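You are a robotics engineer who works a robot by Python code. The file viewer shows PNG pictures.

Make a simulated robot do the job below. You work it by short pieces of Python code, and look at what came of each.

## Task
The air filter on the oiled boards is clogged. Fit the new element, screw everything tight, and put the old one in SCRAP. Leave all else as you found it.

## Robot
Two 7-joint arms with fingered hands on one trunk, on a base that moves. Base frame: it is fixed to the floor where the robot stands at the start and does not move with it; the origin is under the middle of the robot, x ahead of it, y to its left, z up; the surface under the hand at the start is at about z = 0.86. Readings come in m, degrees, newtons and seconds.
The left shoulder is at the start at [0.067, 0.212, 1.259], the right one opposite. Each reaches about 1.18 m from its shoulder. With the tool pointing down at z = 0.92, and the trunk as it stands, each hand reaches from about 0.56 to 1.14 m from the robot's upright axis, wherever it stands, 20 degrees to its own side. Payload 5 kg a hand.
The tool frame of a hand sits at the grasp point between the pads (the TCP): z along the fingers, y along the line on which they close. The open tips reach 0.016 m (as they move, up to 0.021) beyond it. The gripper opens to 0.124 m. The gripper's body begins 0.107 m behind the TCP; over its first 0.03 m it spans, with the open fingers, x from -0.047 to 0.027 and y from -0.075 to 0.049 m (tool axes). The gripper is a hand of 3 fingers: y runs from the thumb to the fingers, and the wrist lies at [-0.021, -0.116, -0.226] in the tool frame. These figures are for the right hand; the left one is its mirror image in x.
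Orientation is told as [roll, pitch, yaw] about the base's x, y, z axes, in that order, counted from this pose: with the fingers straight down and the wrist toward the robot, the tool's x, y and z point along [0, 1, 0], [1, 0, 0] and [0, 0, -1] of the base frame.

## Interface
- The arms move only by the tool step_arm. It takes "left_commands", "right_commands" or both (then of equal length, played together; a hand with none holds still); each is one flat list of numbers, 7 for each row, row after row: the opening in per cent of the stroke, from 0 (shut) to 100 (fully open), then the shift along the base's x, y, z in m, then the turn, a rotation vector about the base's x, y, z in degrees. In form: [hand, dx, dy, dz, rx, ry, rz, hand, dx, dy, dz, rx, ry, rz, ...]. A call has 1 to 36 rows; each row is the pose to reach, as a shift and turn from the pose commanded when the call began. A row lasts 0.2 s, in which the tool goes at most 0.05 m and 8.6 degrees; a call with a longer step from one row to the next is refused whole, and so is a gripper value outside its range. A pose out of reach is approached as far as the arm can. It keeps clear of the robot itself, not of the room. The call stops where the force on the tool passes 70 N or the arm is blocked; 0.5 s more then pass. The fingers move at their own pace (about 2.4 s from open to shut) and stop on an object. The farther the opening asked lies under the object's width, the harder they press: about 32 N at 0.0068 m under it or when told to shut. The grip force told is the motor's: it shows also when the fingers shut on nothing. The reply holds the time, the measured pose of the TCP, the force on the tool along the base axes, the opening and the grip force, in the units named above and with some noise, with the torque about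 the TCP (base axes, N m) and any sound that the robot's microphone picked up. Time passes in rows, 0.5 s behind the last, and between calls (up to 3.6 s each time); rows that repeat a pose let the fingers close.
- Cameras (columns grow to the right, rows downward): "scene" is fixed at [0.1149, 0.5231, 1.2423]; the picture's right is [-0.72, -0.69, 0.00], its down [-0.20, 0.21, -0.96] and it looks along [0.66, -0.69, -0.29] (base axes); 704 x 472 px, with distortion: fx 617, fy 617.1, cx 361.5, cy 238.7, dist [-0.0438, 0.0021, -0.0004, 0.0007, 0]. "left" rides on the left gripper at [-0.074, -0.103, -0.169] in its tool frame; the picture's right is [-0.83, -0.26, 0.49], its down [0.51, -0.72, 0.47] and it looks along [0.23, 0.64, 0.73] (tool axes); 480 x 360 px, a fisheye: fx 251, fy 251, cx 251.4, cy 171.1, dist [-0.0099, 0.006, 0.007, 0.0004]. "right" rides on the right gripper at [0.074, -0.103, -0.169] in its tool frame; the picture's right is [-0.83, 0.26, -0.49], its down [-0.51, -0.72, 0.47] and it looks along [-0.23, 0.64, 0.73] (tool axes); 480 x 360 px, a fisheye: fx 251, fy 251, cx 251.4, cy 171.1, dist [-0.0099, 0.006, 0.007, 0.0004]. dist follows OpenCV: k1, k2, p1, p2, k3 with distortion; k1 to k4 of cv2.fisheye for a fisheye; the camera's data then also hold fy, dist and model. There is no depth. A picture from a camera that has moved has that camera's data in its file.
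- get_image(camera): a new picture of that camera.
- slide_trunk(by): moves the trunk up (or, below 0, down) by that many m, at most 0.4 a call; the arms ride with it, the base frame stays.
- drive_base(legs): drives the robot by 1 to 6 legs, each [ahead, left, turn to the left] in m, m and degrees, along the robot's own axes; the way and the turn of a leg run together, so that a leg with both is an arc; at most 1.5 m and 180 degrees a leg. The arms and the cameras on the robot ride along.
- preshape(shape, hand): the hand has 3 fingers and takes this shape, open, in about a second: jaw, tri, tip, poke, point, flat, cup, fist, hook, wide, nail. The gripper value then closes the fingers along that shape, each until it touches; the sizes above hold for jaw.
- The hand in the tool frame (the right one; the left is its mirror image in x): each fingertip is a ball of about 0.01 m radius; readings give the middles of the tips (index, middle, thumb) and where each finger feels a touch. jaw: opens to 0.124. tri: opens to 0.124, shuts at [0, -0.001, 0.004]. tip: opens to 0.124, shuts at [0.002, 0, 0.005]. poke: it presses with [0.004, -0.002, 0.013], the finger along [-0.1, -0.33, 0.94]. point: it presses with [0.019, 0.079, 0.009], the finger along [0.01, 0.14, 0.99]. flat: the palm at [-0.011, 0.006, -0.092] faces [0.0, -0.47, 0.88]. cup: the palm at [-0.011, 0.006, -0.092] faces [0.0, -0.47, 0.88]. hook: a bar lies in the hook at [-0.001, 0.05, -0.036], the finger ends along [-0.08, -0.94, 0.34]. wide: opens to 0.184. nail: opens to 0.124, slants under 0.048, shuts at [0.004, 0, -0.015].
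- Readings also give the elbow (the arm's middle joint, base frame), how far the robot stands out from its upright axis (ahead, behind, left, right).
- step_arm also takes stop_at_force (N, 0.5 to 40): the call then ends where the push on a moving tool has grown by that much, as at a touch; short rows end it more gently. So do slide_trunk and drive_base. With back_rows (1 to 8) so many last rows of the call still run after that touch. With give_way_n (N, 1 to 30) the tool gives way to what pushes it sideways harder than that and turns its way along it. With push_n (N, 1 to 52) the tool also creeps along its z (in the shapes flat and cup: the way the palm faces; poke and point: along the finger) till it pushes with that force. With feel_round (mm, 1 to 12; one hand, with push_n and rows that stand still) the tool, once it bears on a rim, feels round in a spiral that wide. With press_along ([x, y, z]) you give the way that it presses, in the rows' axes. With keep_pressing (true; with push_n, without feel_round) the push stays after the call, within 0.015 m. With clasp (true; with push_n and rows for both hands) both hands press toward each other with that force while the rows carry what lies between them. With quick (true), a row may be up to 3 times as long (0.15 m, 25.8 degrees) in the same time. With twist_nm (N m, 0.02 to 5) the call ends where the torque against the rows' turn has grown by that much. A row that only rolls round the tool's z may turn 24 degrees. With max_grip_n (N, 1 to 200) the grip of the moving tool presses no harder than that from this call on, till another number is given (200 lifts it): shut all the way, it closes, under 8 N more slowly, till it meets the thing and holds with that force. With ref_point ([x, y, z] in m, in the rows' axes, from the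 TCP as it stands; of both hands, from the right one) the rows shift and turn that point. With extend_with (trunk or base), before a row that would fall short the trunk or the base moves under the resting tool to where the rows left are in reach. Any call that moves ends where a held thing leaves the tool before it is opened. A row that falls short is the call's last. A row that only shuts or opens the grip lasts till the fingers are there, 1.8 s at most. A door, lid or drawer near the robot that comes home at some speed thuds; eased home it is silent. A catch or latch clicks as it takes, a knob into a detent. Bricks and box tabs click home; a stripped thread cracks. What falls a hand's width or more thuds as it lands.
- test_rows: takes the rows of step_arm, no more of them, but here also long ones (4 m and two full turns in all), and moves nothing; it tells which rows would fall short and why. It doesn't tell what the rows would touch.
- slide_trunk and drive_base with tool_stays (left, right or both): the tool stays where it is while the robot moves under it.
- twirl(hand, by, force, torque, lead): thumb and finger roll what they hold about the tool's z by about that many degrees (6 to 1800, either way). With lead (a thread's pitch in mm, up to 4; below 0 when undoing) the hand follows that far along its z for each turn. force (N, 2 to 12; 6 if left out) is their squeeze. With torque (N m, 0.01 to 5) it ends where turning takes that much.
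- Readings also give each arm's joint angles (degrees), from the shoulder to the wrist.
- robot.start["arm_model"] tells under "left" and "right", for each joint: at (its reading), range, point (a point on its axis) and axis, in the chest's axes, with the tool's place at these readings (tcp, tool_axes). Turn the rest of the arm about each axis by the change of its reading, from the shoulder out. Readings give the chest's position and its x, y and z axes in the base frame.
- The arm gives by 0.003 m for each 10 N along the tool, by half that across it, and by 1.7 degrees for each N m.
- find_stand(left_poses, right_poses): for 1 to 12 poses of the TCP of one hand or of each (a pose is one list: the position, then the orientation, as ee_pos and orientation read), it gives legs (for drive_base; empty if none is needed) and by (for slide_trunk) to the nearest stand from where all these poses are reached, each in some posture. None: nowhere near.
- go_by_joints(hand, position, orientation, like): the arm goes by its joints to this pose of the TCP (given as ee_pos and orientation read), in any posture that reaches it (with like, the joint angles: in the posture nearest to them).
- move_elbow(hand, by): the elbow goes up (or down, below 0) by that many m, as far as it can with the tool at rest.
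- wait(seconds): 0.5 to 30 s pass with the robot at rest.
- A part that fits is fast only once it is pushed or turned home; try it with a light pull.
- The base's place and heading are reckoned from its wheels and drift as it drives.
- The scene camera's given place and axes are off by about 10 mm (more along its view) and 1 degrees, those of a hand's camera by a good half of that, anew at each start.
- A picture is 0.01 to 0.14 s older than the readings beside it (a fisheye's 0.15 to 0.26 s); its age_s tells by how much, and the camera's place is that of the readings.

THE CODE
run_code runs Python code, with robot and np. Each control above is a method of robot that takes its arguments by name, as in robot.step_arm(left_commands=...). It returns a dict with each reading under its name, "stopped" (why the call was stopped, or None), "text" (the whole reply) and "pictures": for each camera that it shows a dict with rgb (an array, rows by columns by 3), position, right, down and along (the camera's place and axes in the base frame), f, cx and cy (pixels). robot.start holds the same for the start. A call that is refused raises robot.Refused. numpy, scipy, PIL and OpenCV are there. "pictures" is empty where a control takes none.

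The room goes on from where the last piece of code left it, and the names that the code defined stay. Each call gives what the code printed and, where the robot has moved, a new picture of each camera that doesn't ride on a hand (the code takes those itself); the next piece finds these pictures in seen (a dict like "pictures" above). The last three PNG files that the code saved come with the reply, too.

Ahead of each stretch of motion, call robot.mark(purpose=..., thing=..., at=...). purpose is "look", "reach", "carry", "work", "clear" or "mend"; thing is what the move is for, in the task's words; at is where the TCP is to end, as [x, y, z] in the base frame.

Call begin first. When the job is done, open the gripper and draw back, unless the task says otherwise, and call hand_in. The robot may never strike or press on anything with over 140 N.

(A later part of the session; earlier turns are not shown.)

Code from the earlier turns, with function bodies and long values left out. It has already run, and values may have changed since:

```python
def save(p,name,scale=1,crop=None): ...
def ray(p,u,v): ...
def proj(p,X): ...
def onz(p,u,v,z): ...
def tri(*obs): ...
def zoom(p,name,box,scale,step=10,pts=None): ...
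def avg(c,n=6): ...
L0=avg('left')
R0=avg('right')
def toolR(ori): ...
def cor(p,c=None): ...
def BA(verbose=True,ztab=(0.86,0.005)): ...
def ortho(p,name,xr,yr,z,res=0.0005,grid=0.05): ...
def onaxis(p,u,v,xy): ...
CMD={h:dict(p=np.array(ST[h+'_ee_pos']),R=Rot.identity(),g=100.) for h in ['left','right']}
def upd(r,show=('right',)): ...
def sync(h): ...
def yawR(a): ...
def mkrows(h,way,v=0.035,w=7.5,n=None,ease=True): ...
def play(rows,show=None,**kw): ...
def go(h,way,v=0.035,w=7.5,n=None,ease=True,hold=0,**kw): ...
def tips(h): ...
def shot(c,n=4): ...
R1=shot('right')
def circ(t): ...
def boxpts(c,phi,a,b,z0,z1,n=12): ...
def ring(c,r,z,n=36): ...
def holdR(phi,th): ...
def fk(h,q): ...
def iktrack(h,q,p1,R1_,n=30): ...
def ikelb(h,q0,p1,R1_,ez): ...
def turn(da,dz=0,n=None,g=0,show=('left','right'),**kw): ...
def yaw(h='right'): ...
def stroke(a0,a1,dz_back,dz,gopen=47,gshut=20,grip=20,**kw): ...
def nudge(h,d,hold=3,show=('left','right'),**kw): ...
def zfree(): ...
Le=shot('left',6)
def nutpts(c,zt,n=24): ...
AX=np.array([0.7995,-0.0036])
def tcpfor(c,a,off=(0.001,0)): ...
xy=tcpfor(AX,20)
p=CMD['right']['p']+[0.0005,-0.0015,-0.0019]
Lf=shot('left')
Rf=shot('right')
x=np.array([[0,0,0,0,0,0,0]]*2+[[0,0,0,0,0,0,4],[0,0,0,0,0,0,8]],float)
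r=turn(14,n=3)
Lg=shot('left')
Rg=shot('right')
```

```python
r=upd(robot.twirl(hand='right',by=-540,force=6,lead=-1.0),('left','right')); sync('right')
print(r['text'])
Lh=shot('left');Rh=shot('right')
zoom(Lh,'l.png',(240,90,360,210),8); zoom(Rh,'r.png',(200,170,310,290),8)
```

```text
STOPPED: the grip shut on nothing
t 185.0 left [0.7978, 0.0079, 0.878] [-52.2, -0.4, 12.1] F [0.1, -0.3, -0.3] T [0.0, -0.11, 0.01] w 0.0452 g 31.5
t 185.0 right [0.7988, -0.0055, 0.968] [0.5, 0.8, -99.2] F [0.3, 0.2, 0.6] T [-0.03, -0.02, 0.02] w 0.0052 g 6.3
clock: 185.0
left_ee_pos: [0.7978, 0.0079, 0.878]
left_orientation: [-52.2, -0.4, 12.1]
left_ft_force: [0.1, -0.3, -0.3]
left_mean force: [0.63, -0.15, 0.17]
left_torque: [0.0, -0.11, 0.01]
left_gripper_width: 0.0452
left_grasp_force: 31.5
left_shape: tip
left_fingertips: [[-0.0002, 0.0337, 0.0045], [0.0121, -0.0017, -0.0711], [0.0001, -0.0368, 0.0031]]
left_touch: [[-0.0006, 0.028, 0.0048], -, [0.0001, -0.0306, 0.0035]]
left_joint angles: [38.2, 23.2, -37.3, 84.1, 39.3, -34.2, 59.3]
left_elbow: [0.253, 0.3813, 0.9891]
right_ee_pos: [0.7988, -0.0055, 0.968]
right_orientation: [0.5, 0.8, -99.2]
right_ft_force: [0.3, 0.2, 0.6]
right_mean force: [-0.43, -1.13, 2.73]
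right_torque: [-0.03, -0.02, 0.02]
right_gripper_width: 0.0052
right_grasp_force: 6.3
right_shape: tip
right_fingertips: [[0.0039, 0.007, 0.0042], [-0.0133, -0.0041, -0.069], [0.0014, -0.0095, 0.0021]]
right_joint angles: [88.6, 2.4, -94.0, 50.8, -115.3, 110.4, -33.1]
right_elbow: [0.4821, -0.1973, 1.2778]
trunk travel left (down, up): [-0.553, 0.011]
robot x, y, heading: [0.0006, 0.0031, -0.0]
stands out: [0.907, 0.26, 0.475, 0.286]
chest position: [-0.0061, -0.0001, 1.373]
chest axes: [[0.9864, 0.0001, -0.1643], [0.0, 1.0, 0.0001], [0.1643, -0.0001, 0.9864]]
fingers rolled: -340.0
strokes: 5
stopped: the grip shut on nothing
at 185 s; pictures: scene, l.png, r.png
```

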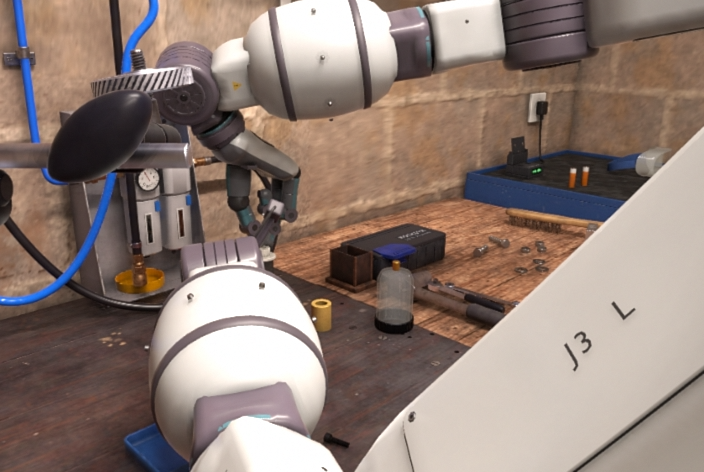

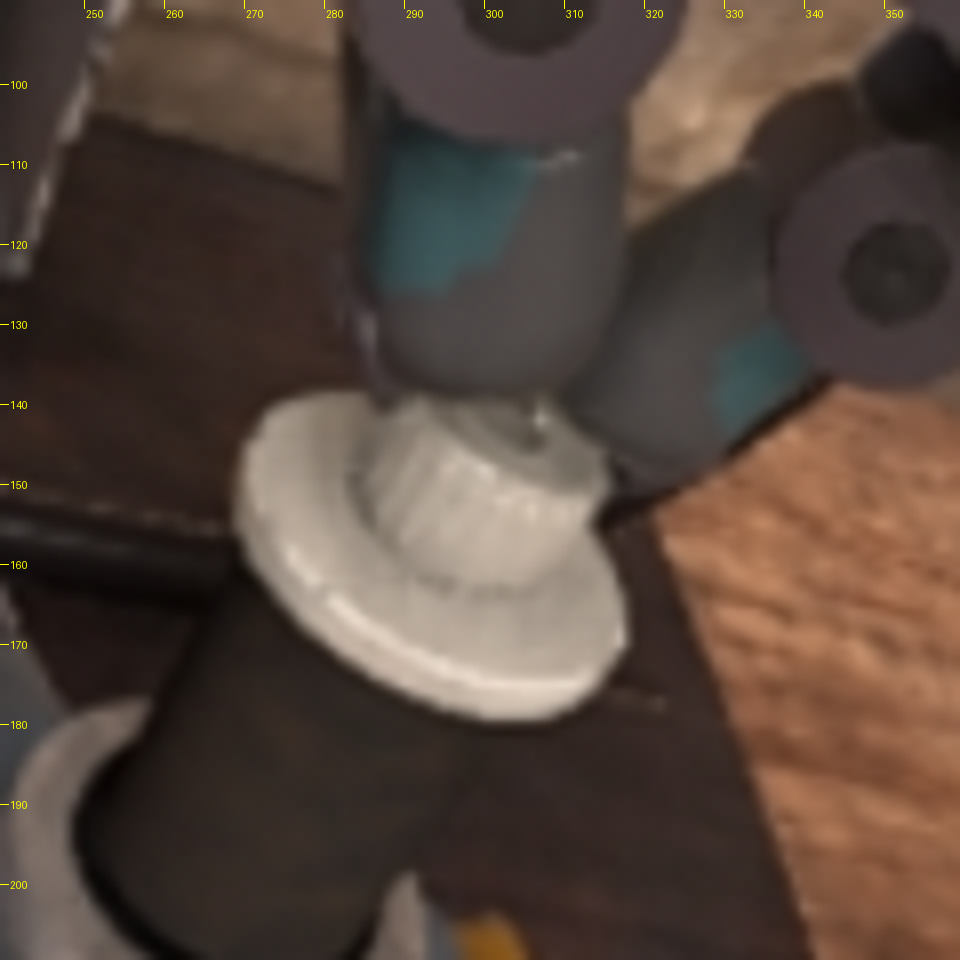

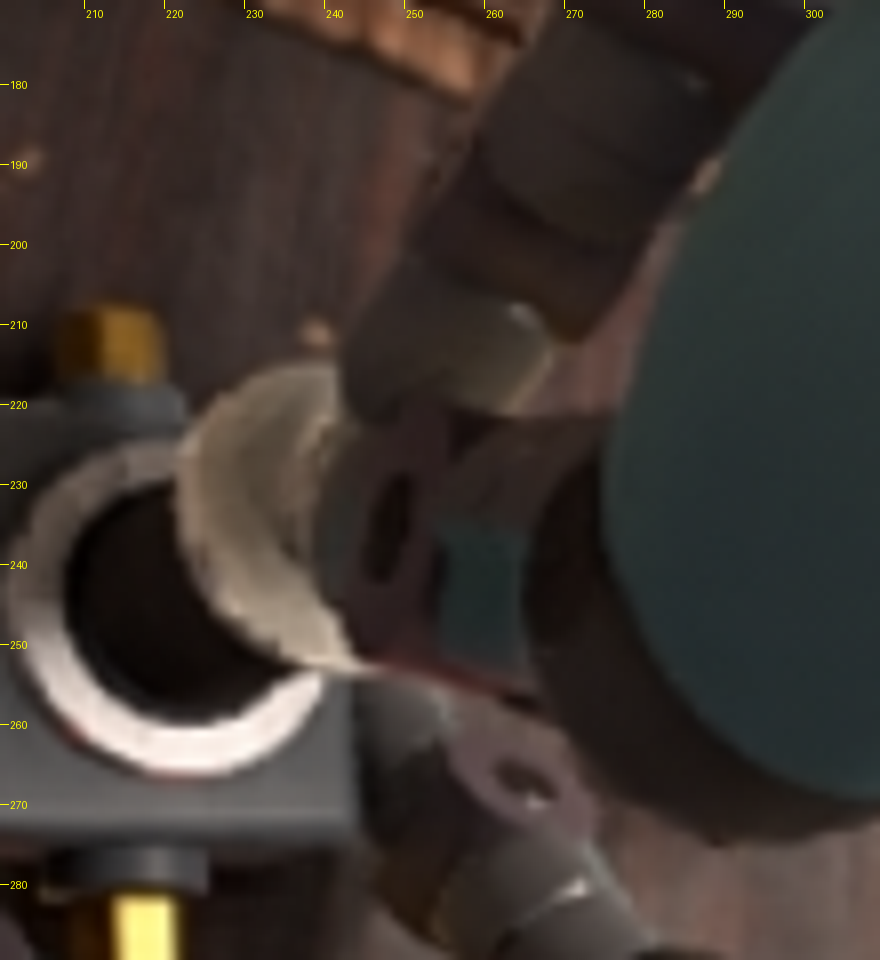

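```python
from scipy.ndimage import map_coordinates
def flange_z(p,c,azs=(120,135,150,165),r=0.0172,z0=0.930,z1=0.975):
    q=cor(p); g=p['rgb'].astype(float).min(2); out=[]
    for az in azs:
        zs=np.arange(z0,z1,0.0001); X=np.c_[np.full(len(zs),c[0]+r*np.cos(np.radians(az))),np.full(len(zs),c[1]+r*np.sin(np.radians(az))),zs]
        uv=proj(q,X); I=map_coordinates(g,[uv[:,1],uv[:,0]],order=1); i=np.argmax(I>100); out.append(zs[i])
    return np.round(out,4)
for n,p in [('Le',Le),('Lf',Lf),('Lg',Lg),('Lh',Lh)]: print(n,flange_z(p,[0.7999,-0.0036]))
print('hanging hose',tri((cor(R1),63,183),(cor(R0),80.5,87),(cor(L0),357,116)),tri((cor(R1),35,42),(cor(R0),85,15),(cor(L0),327,26)))
zoom(Lh,'l.png',(230,125,330,240),9,pts=proj(cor(Lh),np.vstack([nutpts([0.7999,-0.0036],0.9565),ring([0.7999,-0.0036],0.022,0.901)])))
```

```text
Le [0.9401 0.9399 0.9397 0.9395]
Lf [0.9405 0.9401 0.94   0.94  ]
Lg [0.9399 0.9399 0.9399 0.9399]
Lh [0.942  0.9416 0.9416 0.9414]
hanging hose (array([0.9355, 0.1259, 0.9078]), [0.0009, 0.0008, 0.0013]) (array([0.9352, 0.1259, 1.0846]), [0.0051, 0.0012, 0.0039])
at 185 s; pictures: l.png
```

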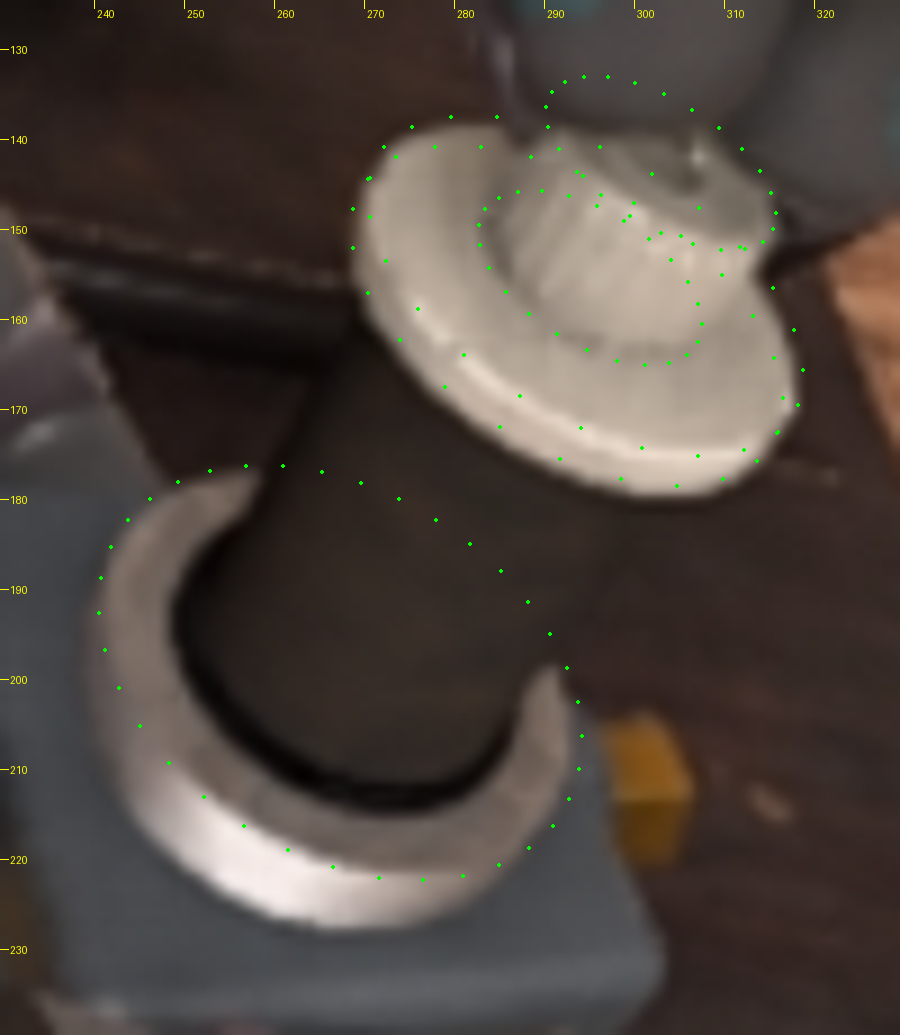

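```python
def neck_z(p,c,azs=(120,135,150,165),r=0.0158):
    q=cor(p); g=p['rgb'].astype(float).mean(2); out=[]
    for az in azs:
        zs=np.arange(0.896,0.912,0.0001); X=np.c_[np.full(len(zs),c[0]+r*np.cos(np.radians(az))),np.full(len(zs),c[1]+r*np.sin(np.radians(az))),zs]
        uv=proj(q,X); I=map_coordinates(g,[uv[:,1],uv[:,0]],order=3); out.append(zs[np.argmin(np.gradient(I))])
    return np.round(out,4)
C0=[0.7999,-0.0036]
def rise(p): return (flange_z(p,C0)-neck_z(p,C0)).mean().round(4),neck_z(p,C0).mean().round(4)
for n,p in [('Le',Le),('Lf',Lf),('Lg',Lg),('Lh',Lh)]: print(n,rise(p))
AX=np.array([0.7998,-0.0037])
robot.mark(purpose='mend',thing='white nut on the element (grip anew)',at=[*AX,0.959])
CMD['right']['g']=5
r=go('right',[(CMD['right']['p'],CMD['right']['R'],22)],n=1)
r=go('right',[((*AX,0.9590),-85,22)],n=3)
robot.mark(purpose='work',thing='white nut on the element (unscrew)',at=[*AX,0.961])
def nutturn(a1,dz,gshut=3,grip=8,step=12,pull=0,**kw):
    y=yaw(); rows=[[gshut,0,0,0,0,0,0]]
    n=int(np.ceil(abs(a1-y)/step))
    for k in np.linspace(0,1,n+1)[1:]: rows.append([gshut,0,0,0,0,0,(a1-y)*k])
    rows+=[[gshut,0,0,dz,0,0,a1-y]]*3
    r=play({'right':np.array(rows,float)},show=('left','right'),max_grip_n=grip,**kw)
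    print('mean',r.get('right_mean force'),r['right_fingertips'],r.get('right_touch')); return r
r=nutturn(42,0.0012)
Li=shot('left'); print(rise(Li)); zoom(Li,'l.png',(240,90,360,210),8)
```

```text
Le (np.float64(0.0398), np.float64(0.9))
Lf (np.float64(0.0399), np.float64(0.9002))
Lg (np.float64(0.0396), np.float64(0.9003))
Lh (np.float64(0.0408), np.float64(0.9008))
t 186.1 right [0.7991, -0.0054, 0.968] [0.5, 0.8, -99.2] F [-0.4, -0.2, -0.4] T [0.0, 0.03, 0.01] w 0.0279 g 0.0
t 187.2 right [0.8007, -0.005, 0.9594] [0.2, -0.2, -85.1] F [0.7, 0.6, -1.2] T [0.01, 0.01, -0.01] w 0.0282 g 0.1
t 191.1 left [0.7981, 0.0081, 0.8782] [-52.2, -0.2, 12.2] F [2.4, 0.6, 0.5] T [0.01, 0.07, 0.09] w 0.0455 g 32.1
t 191.1 right [0.7999, -0.0035, 0.9591] [-0.1, -0.2, 41.9] F [-4.0, 0.1, -0.2] T [0.01, -0.01, -0.03] w 0.0121 g 8.0
mean [-2.54, -0.51, -0.18] [[0.0015, 0.0171, 0.0051], [-0.0127, -0.0034, -0.0709], [0.0011, -0.0158, 0.0037]] [[0.0009, 0.0095, 0.0048], None, [-0.0004, -0.0074, 0.0029]]
(np.float64(0.0412), np.float64(0.9008))
at 191 s; pictures: scene, l.png
```

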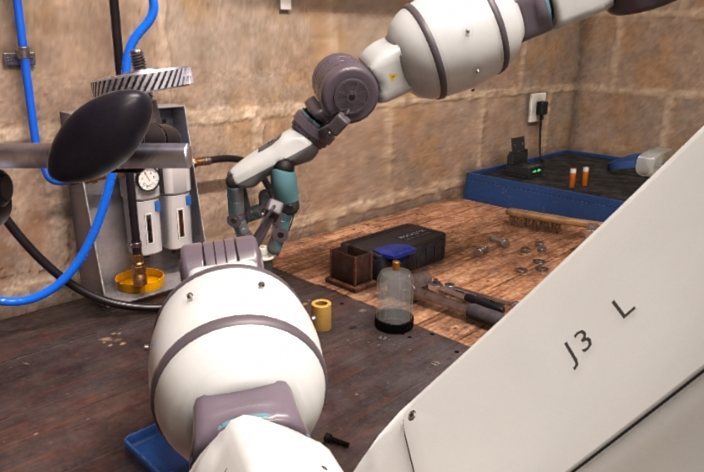

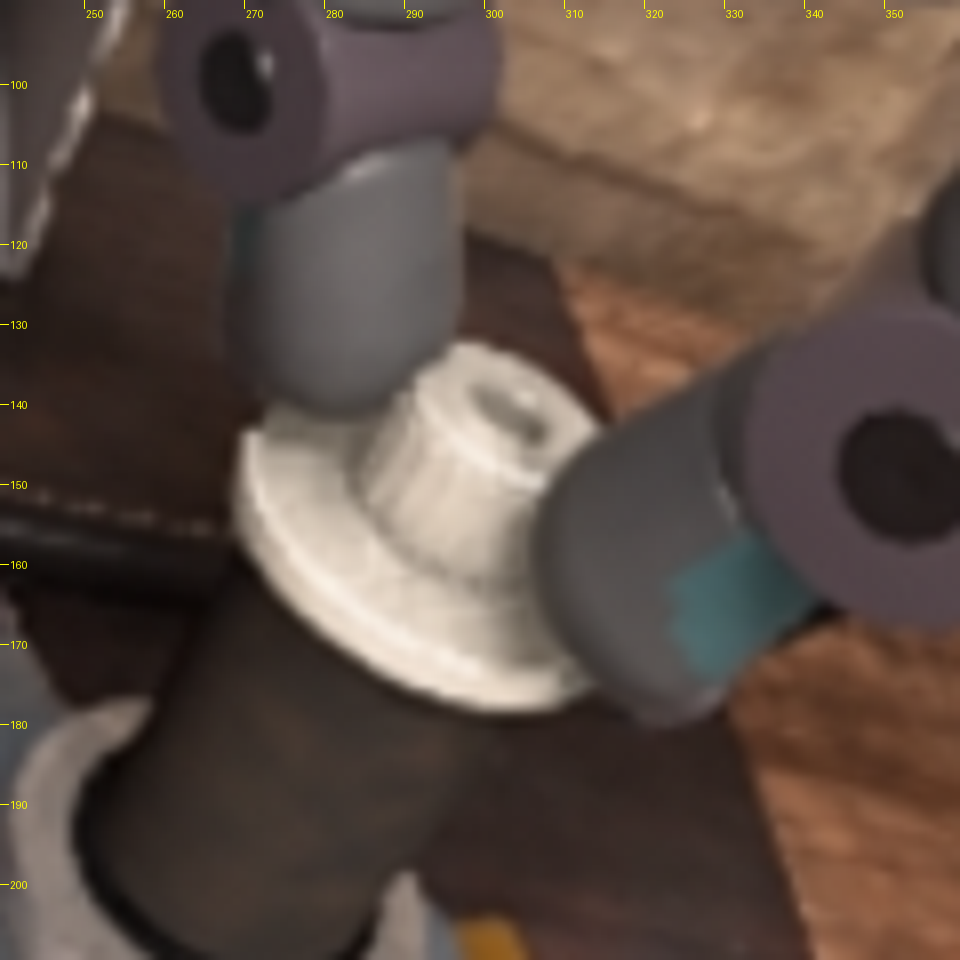

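```python
def nutstroke(a0,a1,dback,dz,gopen=22,gshut=3,grip=8,step=12,dz_turn=0,**kw):
    y=yaw(); rows=[[gopen,0,0,0,0,0,0]]; s=np.sign(a0-y); d=list(dback)
    rows.append([gopen,*d,0,0,s*8])
    n=int(np.ceil((abs(a0-y)-8)/21))
    for a in np.linspace(s*8,a0-y,n+1)[1:]: rows.append([gopen,*d,0,0,a])
    rows.append([gshut,*d,0,0,a0-y])
    n=int(np.ceil(abs(a1-a0)/step))
    for k in np.linspace(0,1,n+1)[1:]: rows.append([gshut,d[0],d[1],d[2]+dz_turn*k,0,0,a0-y+(a1-a0)*k])
    rows+=[[gshut,d[0],d[1],d[2]+dz_turn+dz,0,0,a1-y]]*2
    r=play({'right':np.array(rows,float)},show=('right',),max_grip_n=grip,**kw)
    print('   mean',r.get('right_mean force'),'left T',r['left_torque'],r.get('right_touch')); return r
last=0.0412; NT=490
for k in range(4):
    r=nutstroke(-85,42,[-0.0005 if k==0 else 0,0,-0.0008 if k==0 else -0.0011],0.0015); NT+=127
    Li=shot('left'); h=rise(Li); print(NT,h)
    if r['stopped'] or h[0]-last>0.001 or h[0]-last<0.0001: break
    last=h[0]
zoom(Li,'l.png',(240,90,360,210),8)
```

```text
t 198.2 right [0.7999, -0.0031, 0.9595] [-0.1, 0.0, 41.8] F [-1.4, -1.6, -1.3] T [-0.02, 0.01, 0.0] w 0.0127 g 7.7
   mean None left T [-0.04, 0.07, 0.04] [[0.0021, 0.0081, 0.0051], None, [0.0002, -0.0103, 0.0042]]
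617 (np.float64(0.0415), np.float64(0.8997))
t 205.2 right [0.7994, -0.0031, 0.9595] [0.0, 0.0, 41.8] F [-0.1, -0.5, -1.3] T [0.03, -0.03, -0.01] w 0.0112 g 8.0
   mean None left T [-0.02, 0.03, 0.03] [[0.0009, 0.0097, 0.0068], None, [-0.0003, -0.0089, 0.0044]]
744 (np.float64(0.0417), np.float64(0.8999))
t 212.0 right [0.7995, -0.0039, 0.9596] [-0.2, 0.2, 41.8] F [-1.6, -0.8, -0.9] T [-0.02, 0.0, -0.06] w 0.015 g 7.8
   mean None left T [0.0, 0.0, 0.07] [[0.0026, 0.0096, 0.0048], None, [-0.0005, -0.0079, 0.0041]]
871 (np.float64(0.042), np.float64(0.9006))
t 218.9 right [0.7993, -0.0044, 0.9614] [0.0, 0.2, 41.9] F [-1.5, -0.1, -1.0] T [0.0, 0.02, 0.0] w 0.0166 g 8.6
   mean None left T [-0.03, 0.03, 0.03] [[0.0005, 0.0089, 0.004], None, [-0.0013, -0.0086, 0.0058]]
998 (np.float64(0.0424), np.float64(0.9006))
at 219 s; pictures: scene, l.png
```

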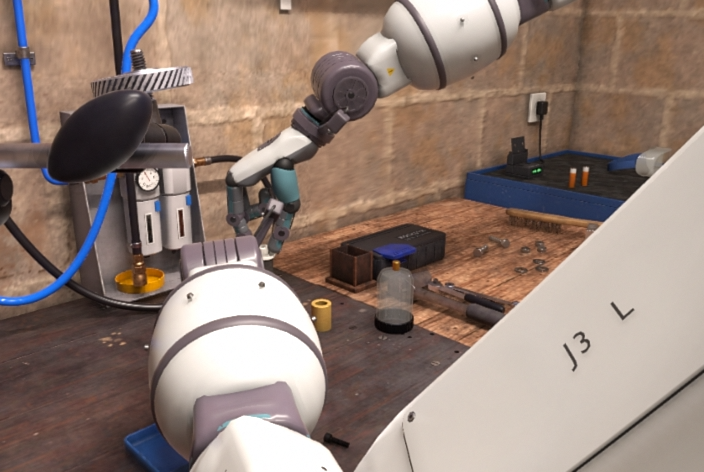

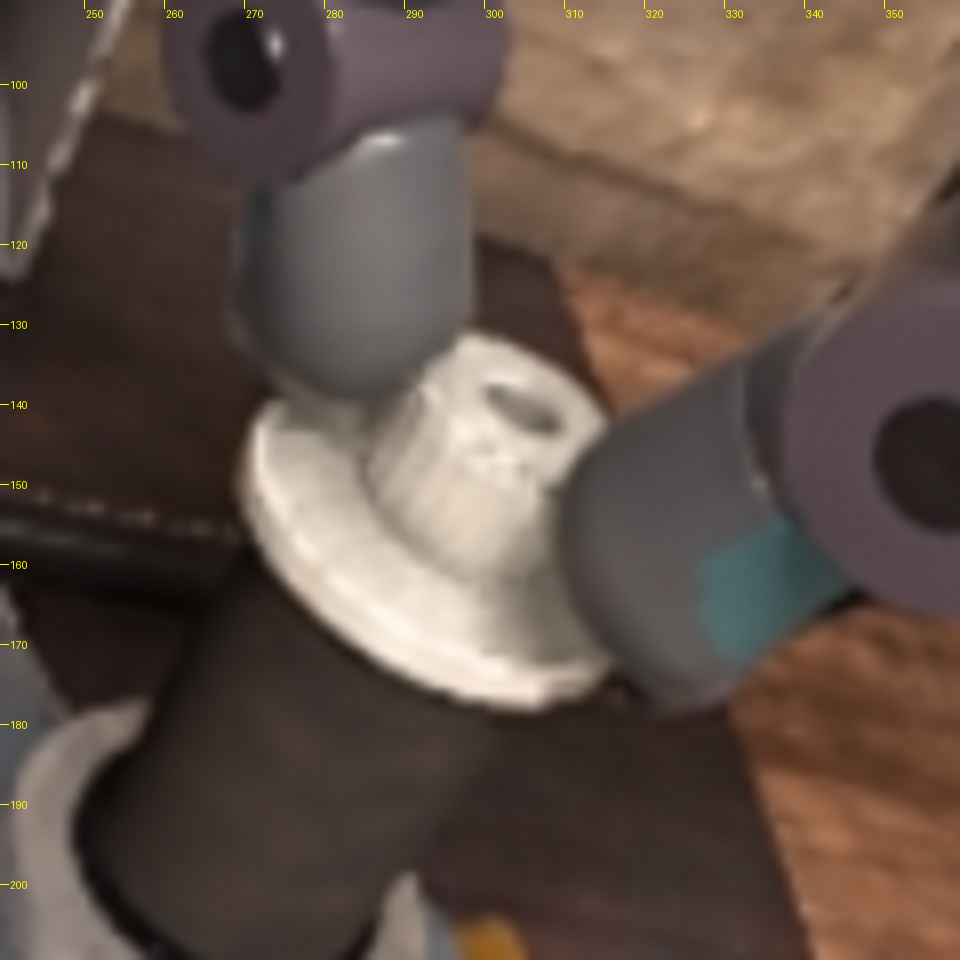

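```python
last=0.0424
for k in range(4):
    r=nutstroke(-85,42,[0,0,-0.0012],0.0015); NT+=127
    Li=shot('left'); h=rise(Li); print(NT,h)
    if r['stopped'] or h[0]-last>0.0009 or h[0]-last<0.0001: break
    last=h[0]
zoom(Li,'l.png',(240,90,360,210),8)
```

```text
t 226.4 right [0.801, -0.0039, 0.961] [-0.1, 0.0, 41.9] F [-0.3, -0.1, -2.8] T [0.01, -0.02, -0.02] w 0.012 g 8.0
   mean None left T [0.02, 0.01, 0.01] [[0.0022, 0.008, 0.006], None, [-0.0002, -0.0107, 0.0048]]
1125 (np.float64(0.0428), np.float64(0.9003))
t 233.0 right [0.8016, -0.0038, 0.9625] [0.0, 0.3, 41.7] F [-0.6, 0.6, -1.6] T [-0.02, -0.05, -0.02] w 0.0128 g 8.2
   mean None left T [-0.06, 0.12, -0.02] [[0.0004, 0.0081, 0.0046], None, [0.0007, -0.0092, 0.0051]]
1252 (np.float64(0.0431), np.float64(0.9002))
t 239.7 right [0.798, -0.0038, 0.9642] [-0.2, 0.2, 41.8] F [-1.8, 1.8, 0.9] T [0.02, 0.03, -0.05] w 0.0148 g 8.0
   mean None left T [-0.02, 0.07, 0.05] [[-0.0002, 0.0102, 0.005], None, [-0.0009, -0.0082, 0.0052]]
1379 (np.float64(0.0434), np.float64(0.9012))
t 246.2 right [0.8, -0.0038, 0.9638] [-0.2, 0.1, 42.0] F [-2.1, 0.9, 0.0] T [-0.02, 0.03, -0.04] w 0.0121 g 7.6
   mean None left T [0.01, 0.07, 0.06] [[0.0005, 0.0079, 0.0061], None, [0.0003, -0.0094, 0.006]]
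1506 (np.float64(0.0438), np.float64(0.9))
at 246 s; pictures: scene, l.png
```

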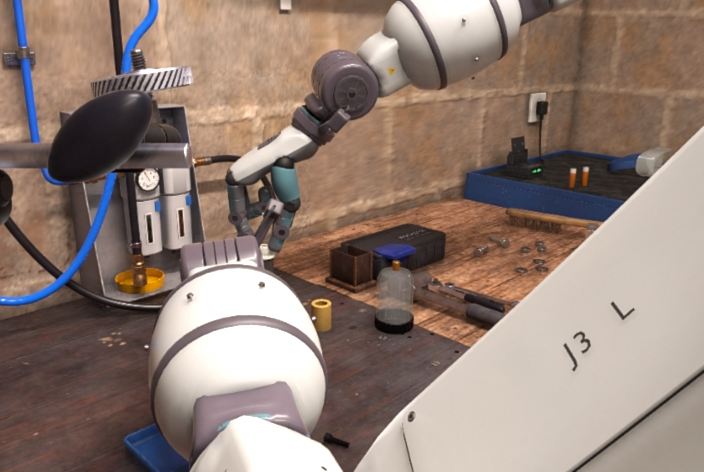

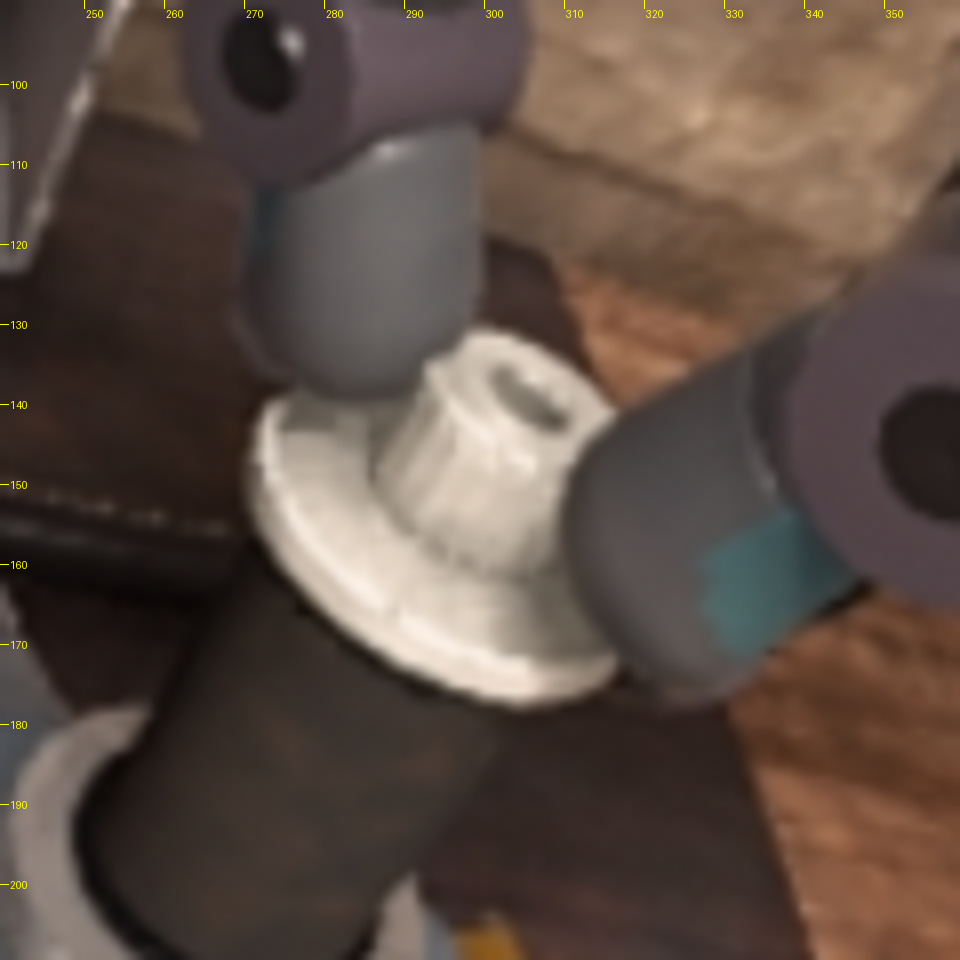

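```python
last=0.0438
for k in range(5):
    r=nutstroke(-85,42,[-0.0003 if k==0 else 0,0,-0.0012],0.0015); NT+=127
    Li=shot('left'); h=rise(Li); print(NT,h)
    if r['stopped'] or h[0]-last>0.0008 or h[0]-last<0.0001: break
    last=h[0]
zoom(Li,'l.png',(240,90,360,210),8)
```

```text
t 254.0 right [0.7999, -0.0035, 0.964] [0.0, 0.0, 41.8] F [0.5, -0.7, -0.5] T [0.04, 0.02, 0.02] w 0.0112 g 8.3
   mean None left T [-0.02, 0.01, -0.01] [[0.0018, 0.0067, 0.0061], None, [0.0001, -0.0102, 0.0061]]
1633 (np.float64(0.0448), np.float64(0.8996))
at 254 s; pictures: scene, l.png
```

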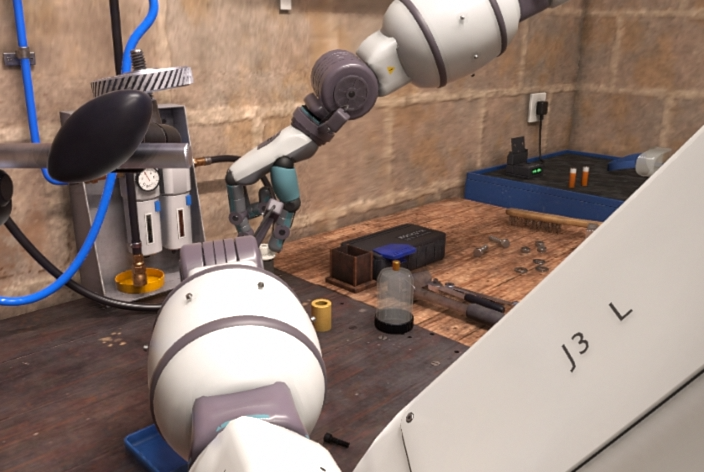

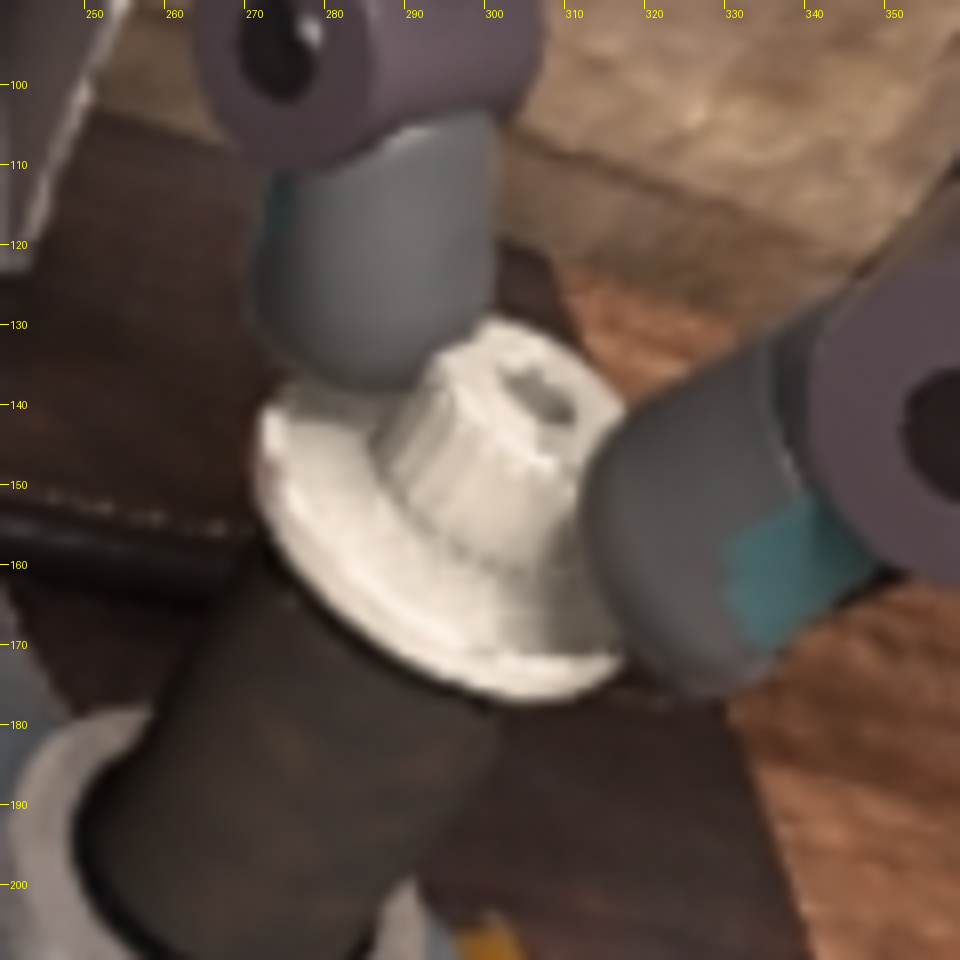

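```python
robot.mark(purpose='carry',thing='white nut (set aside)',at=[0.752,-0.075,0.879])
p=CMD['right']['p'].copy()
r=go('right',[(p+[0,0,0.005],42,3)],n=2,stop_at_force=4,show=('left','right'))
Lj=shot('left'); print(rise(Lj),r.get('right_touch')); zoom(Lj,'l.png',(240,90,360,210),8)
```

```text
t 254.8 left [0.7972, 0.0084, 0.8796] [-52.2, -0.2, 12.1] F [-0.4, 0.5, -0.3] T [0.03, 0.05, -0.02] w 0.0458 g 31.8
t 254.8 right [0.799, -0.0032, 0.9678] [0.0, 0.0, 41.8] F [0.2, -0.1, 0.7] T [-0.01, -0.01, -0.04] w 0.0112 g 8.2
(np.float64(0.0469), np.float64(0.8995)) [[0.0023, 0.0071, 0.0057], None, [-0.0007, -0.01, 0.0061]]
at 255 s; pictures: scene, l.png
```

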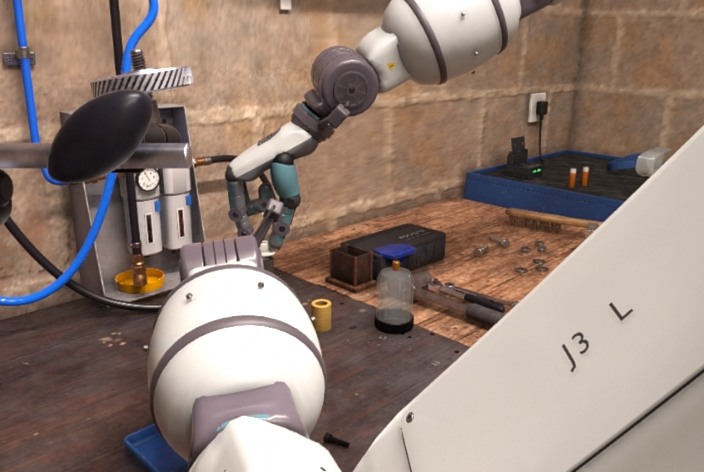

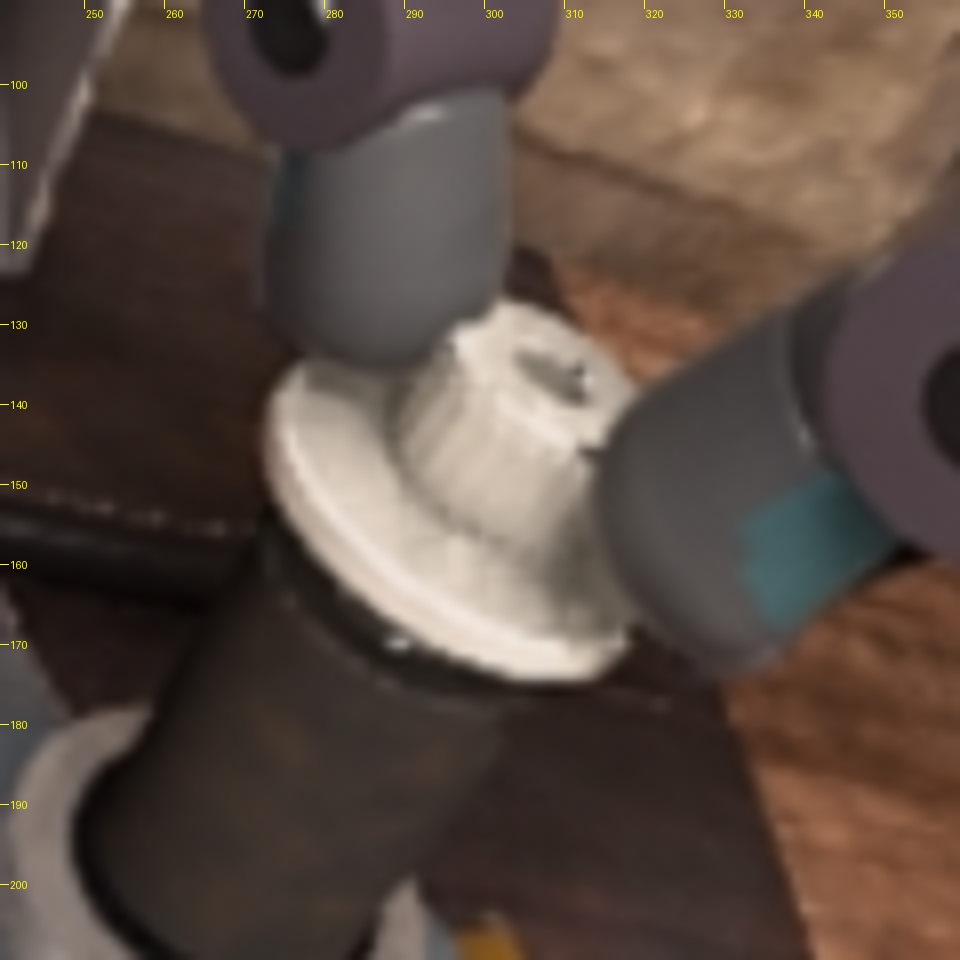

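```python
p=CMD['right']['p'].copy(); NS=np.array([0.750,-0.078])
r=go('right',[(p+[0,0,0.012],42,3),(p+[0,0,0.022],41,3),((0.775,-0.045,0.975),25,3),((*NS,0.925),8,3),((*NS,0.893),5,3)],v=0.02)
Lk=shot('left');Rk=shot('right');Sk=shot('scene')
zoom(Lk,'l.png',(220,110,400,310),5,step=20); zoom(Rk,'r.png',(160,130,310,290),6,step=20); zoom(Sk,'s.png',(290,240,380,330),10)
```

```text
t 257.3 right [0.7503, -0.0786, 0.8944] [0.0, 0.1, 5.0] F [-0.5, -0.5, 0.0] T [-0.04, 0.01, 0.01] w 0.0119 g 8.6
at 257 s; pictures: scene, l.png, r.png, s.png
```

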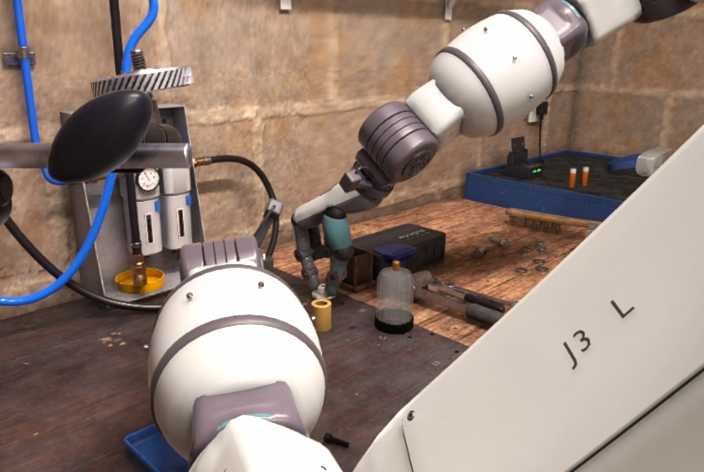

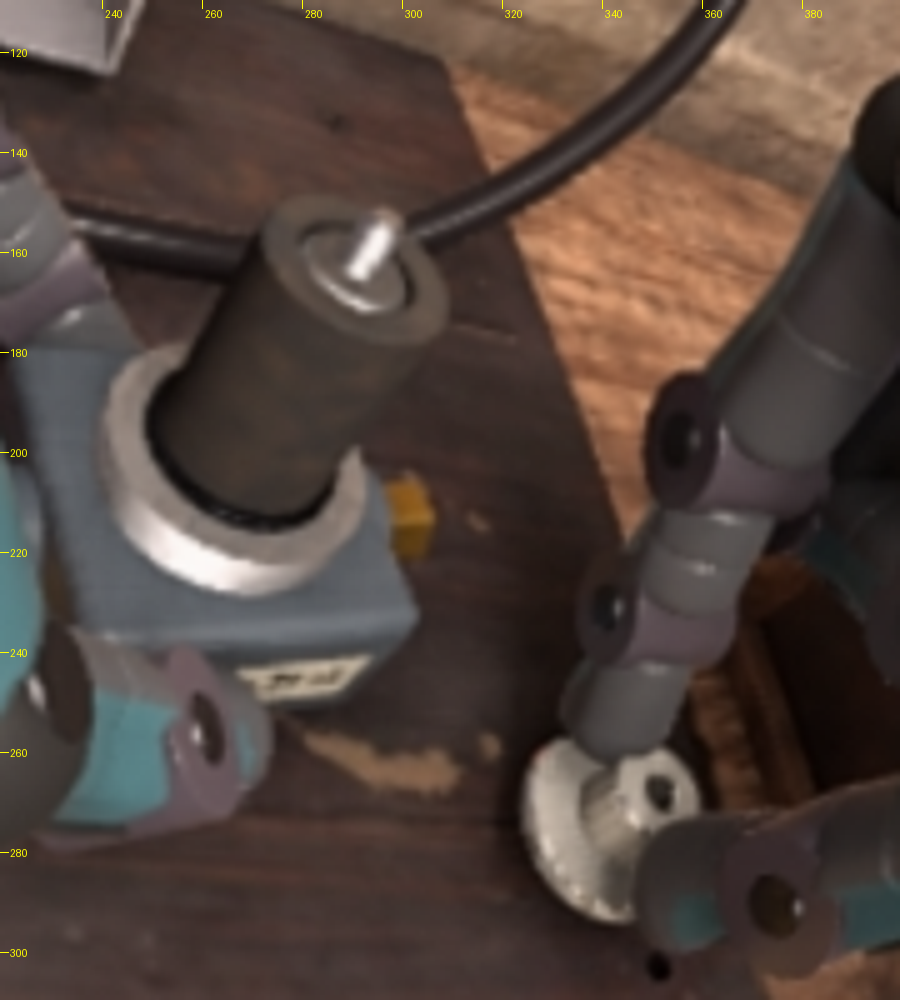

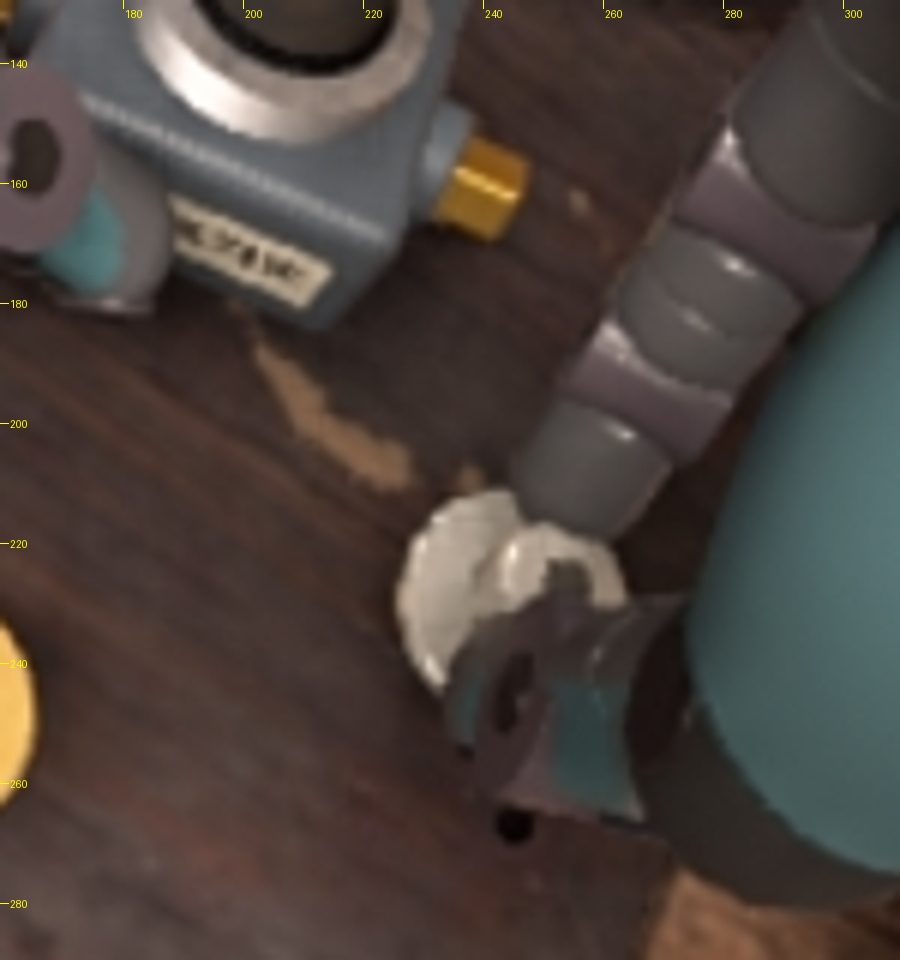

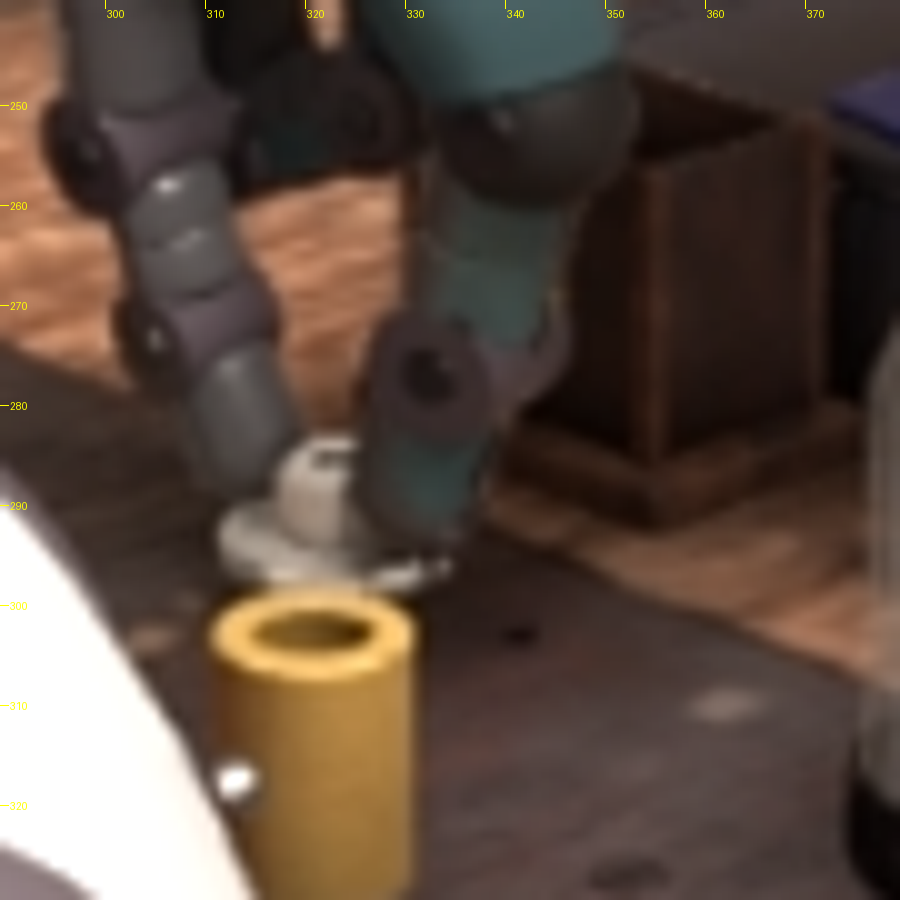

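```python
r=go('right',[((*NS,0.884),5,3),((*NS,0.876),5,3)],v=0.003,ease=False,stop_at_force=2.5)
print(r['right_fingertips'],r.get('right_touch'))
Lk2=shot('left');Sk=shot('scene')
zoom(Lk2,'l.png',(300,240,380,320),10); zoom(Sk,'s.png',(290,240,380,330),10)
```

```text
STOPPED: stopped in row 6 (right hand): the force on the tool changed by as much as was asked; the commanded pose now lies on the row's line, as far along as the tool got
t 259.0 right [0.7505, -0.0787, 0.8802] [0.0, 0.1, 5.1] F [0.6, -0.3, 2.3] T [0.02, 0.01, 0.01] w 0.0125 g 8.1
[[0.0031, 0.0138, 0.0055], [-0.0129, -0.0031, -0.0709], [0.0011, -0.0175, 0.0023]] [[0.0008, 0.0083, 0.0054], None, [0.0004, -0.01, 0.0053]]
at 259 s; pictures: scene, l.png, s.png
```

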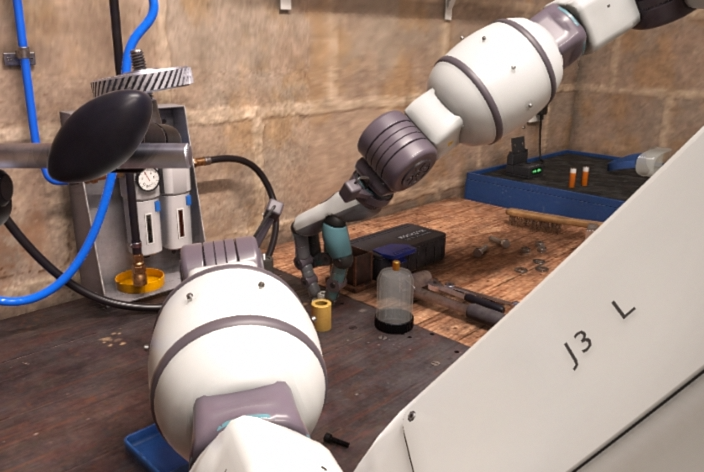

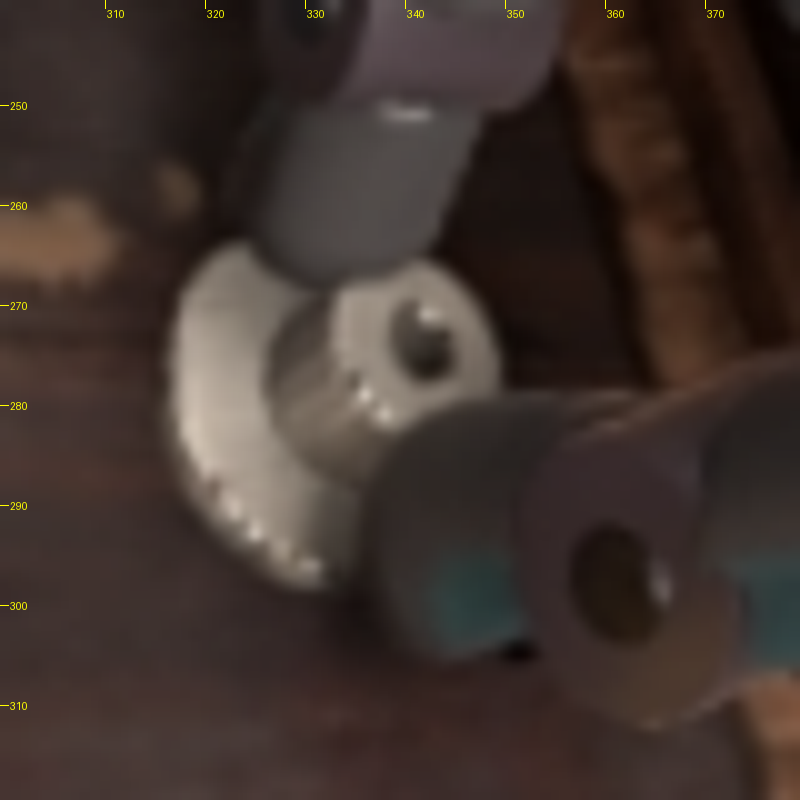

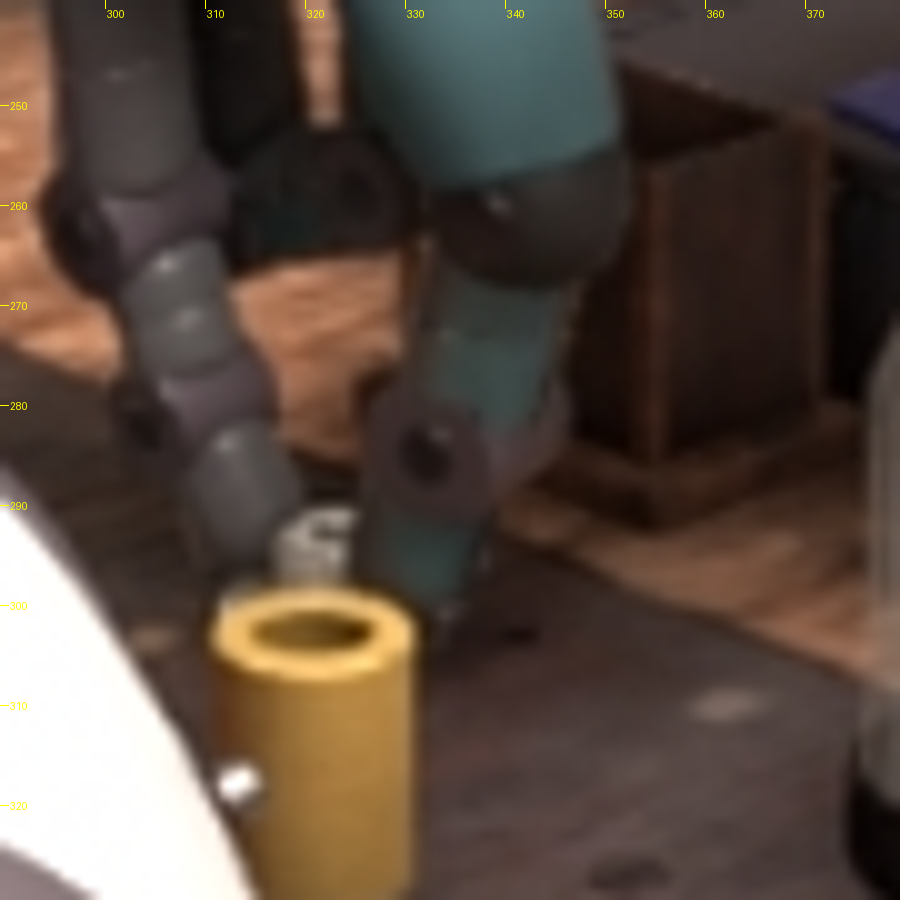

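```python
p=CMD['right']['p'].copy()
robot.mark(purpose='clear',thing='white nut',at=[*NS,0.93])
r=go('right',[(p,CMD['right']['R'],24)],n=1)
robot.mark(purpose='reach',thing='old element',at=[*AX,0.931])
r=go('right',[((*NS,0.905),5,28),((0.758,-0.068,0.96),10,40),((0.785,-0.025,0.992),17,55),((*AX,0.99),20,60)],v=0.03)
r=upd(robot.preshape(shape='tri',hand='right')); CMD['right']['g']=100
Ll=shot('left',6);Rl=shot('right',6)
zoom(Ll,'l.png',(230,135,330,235),10); zoom(Rl,'r.png',(175,200,265,290),10); zoom(Ll,'l2.png',(270,240,380,360),8)
```

```text
t 260.4 right [0.7508, -0.0789, 0.8802] [0.0, 0.1, 5.1] F [0.3, 1.1, -0.1] T [0.02, 0.0, 0.03] w 0.0321 g 0.1
t 262.3 right [0.8012, -0.0025, 0.9912] [-0.1, -0.2, 19.8] F [0.2, 0.0, -0.2] T [0.0, 0.0, 0.0] w 0.0677 g 0.0
t 263.3 right [0.8008, -0.0023, 0.991] [-0.1, -0.3, 19.8] F [0.2, 0.6, 0.2] T [0.01, 0.0, 0.01] w 0.1197 g 0.0
at 263 s; pictures: scene, l.png, r.png, l2.png
```

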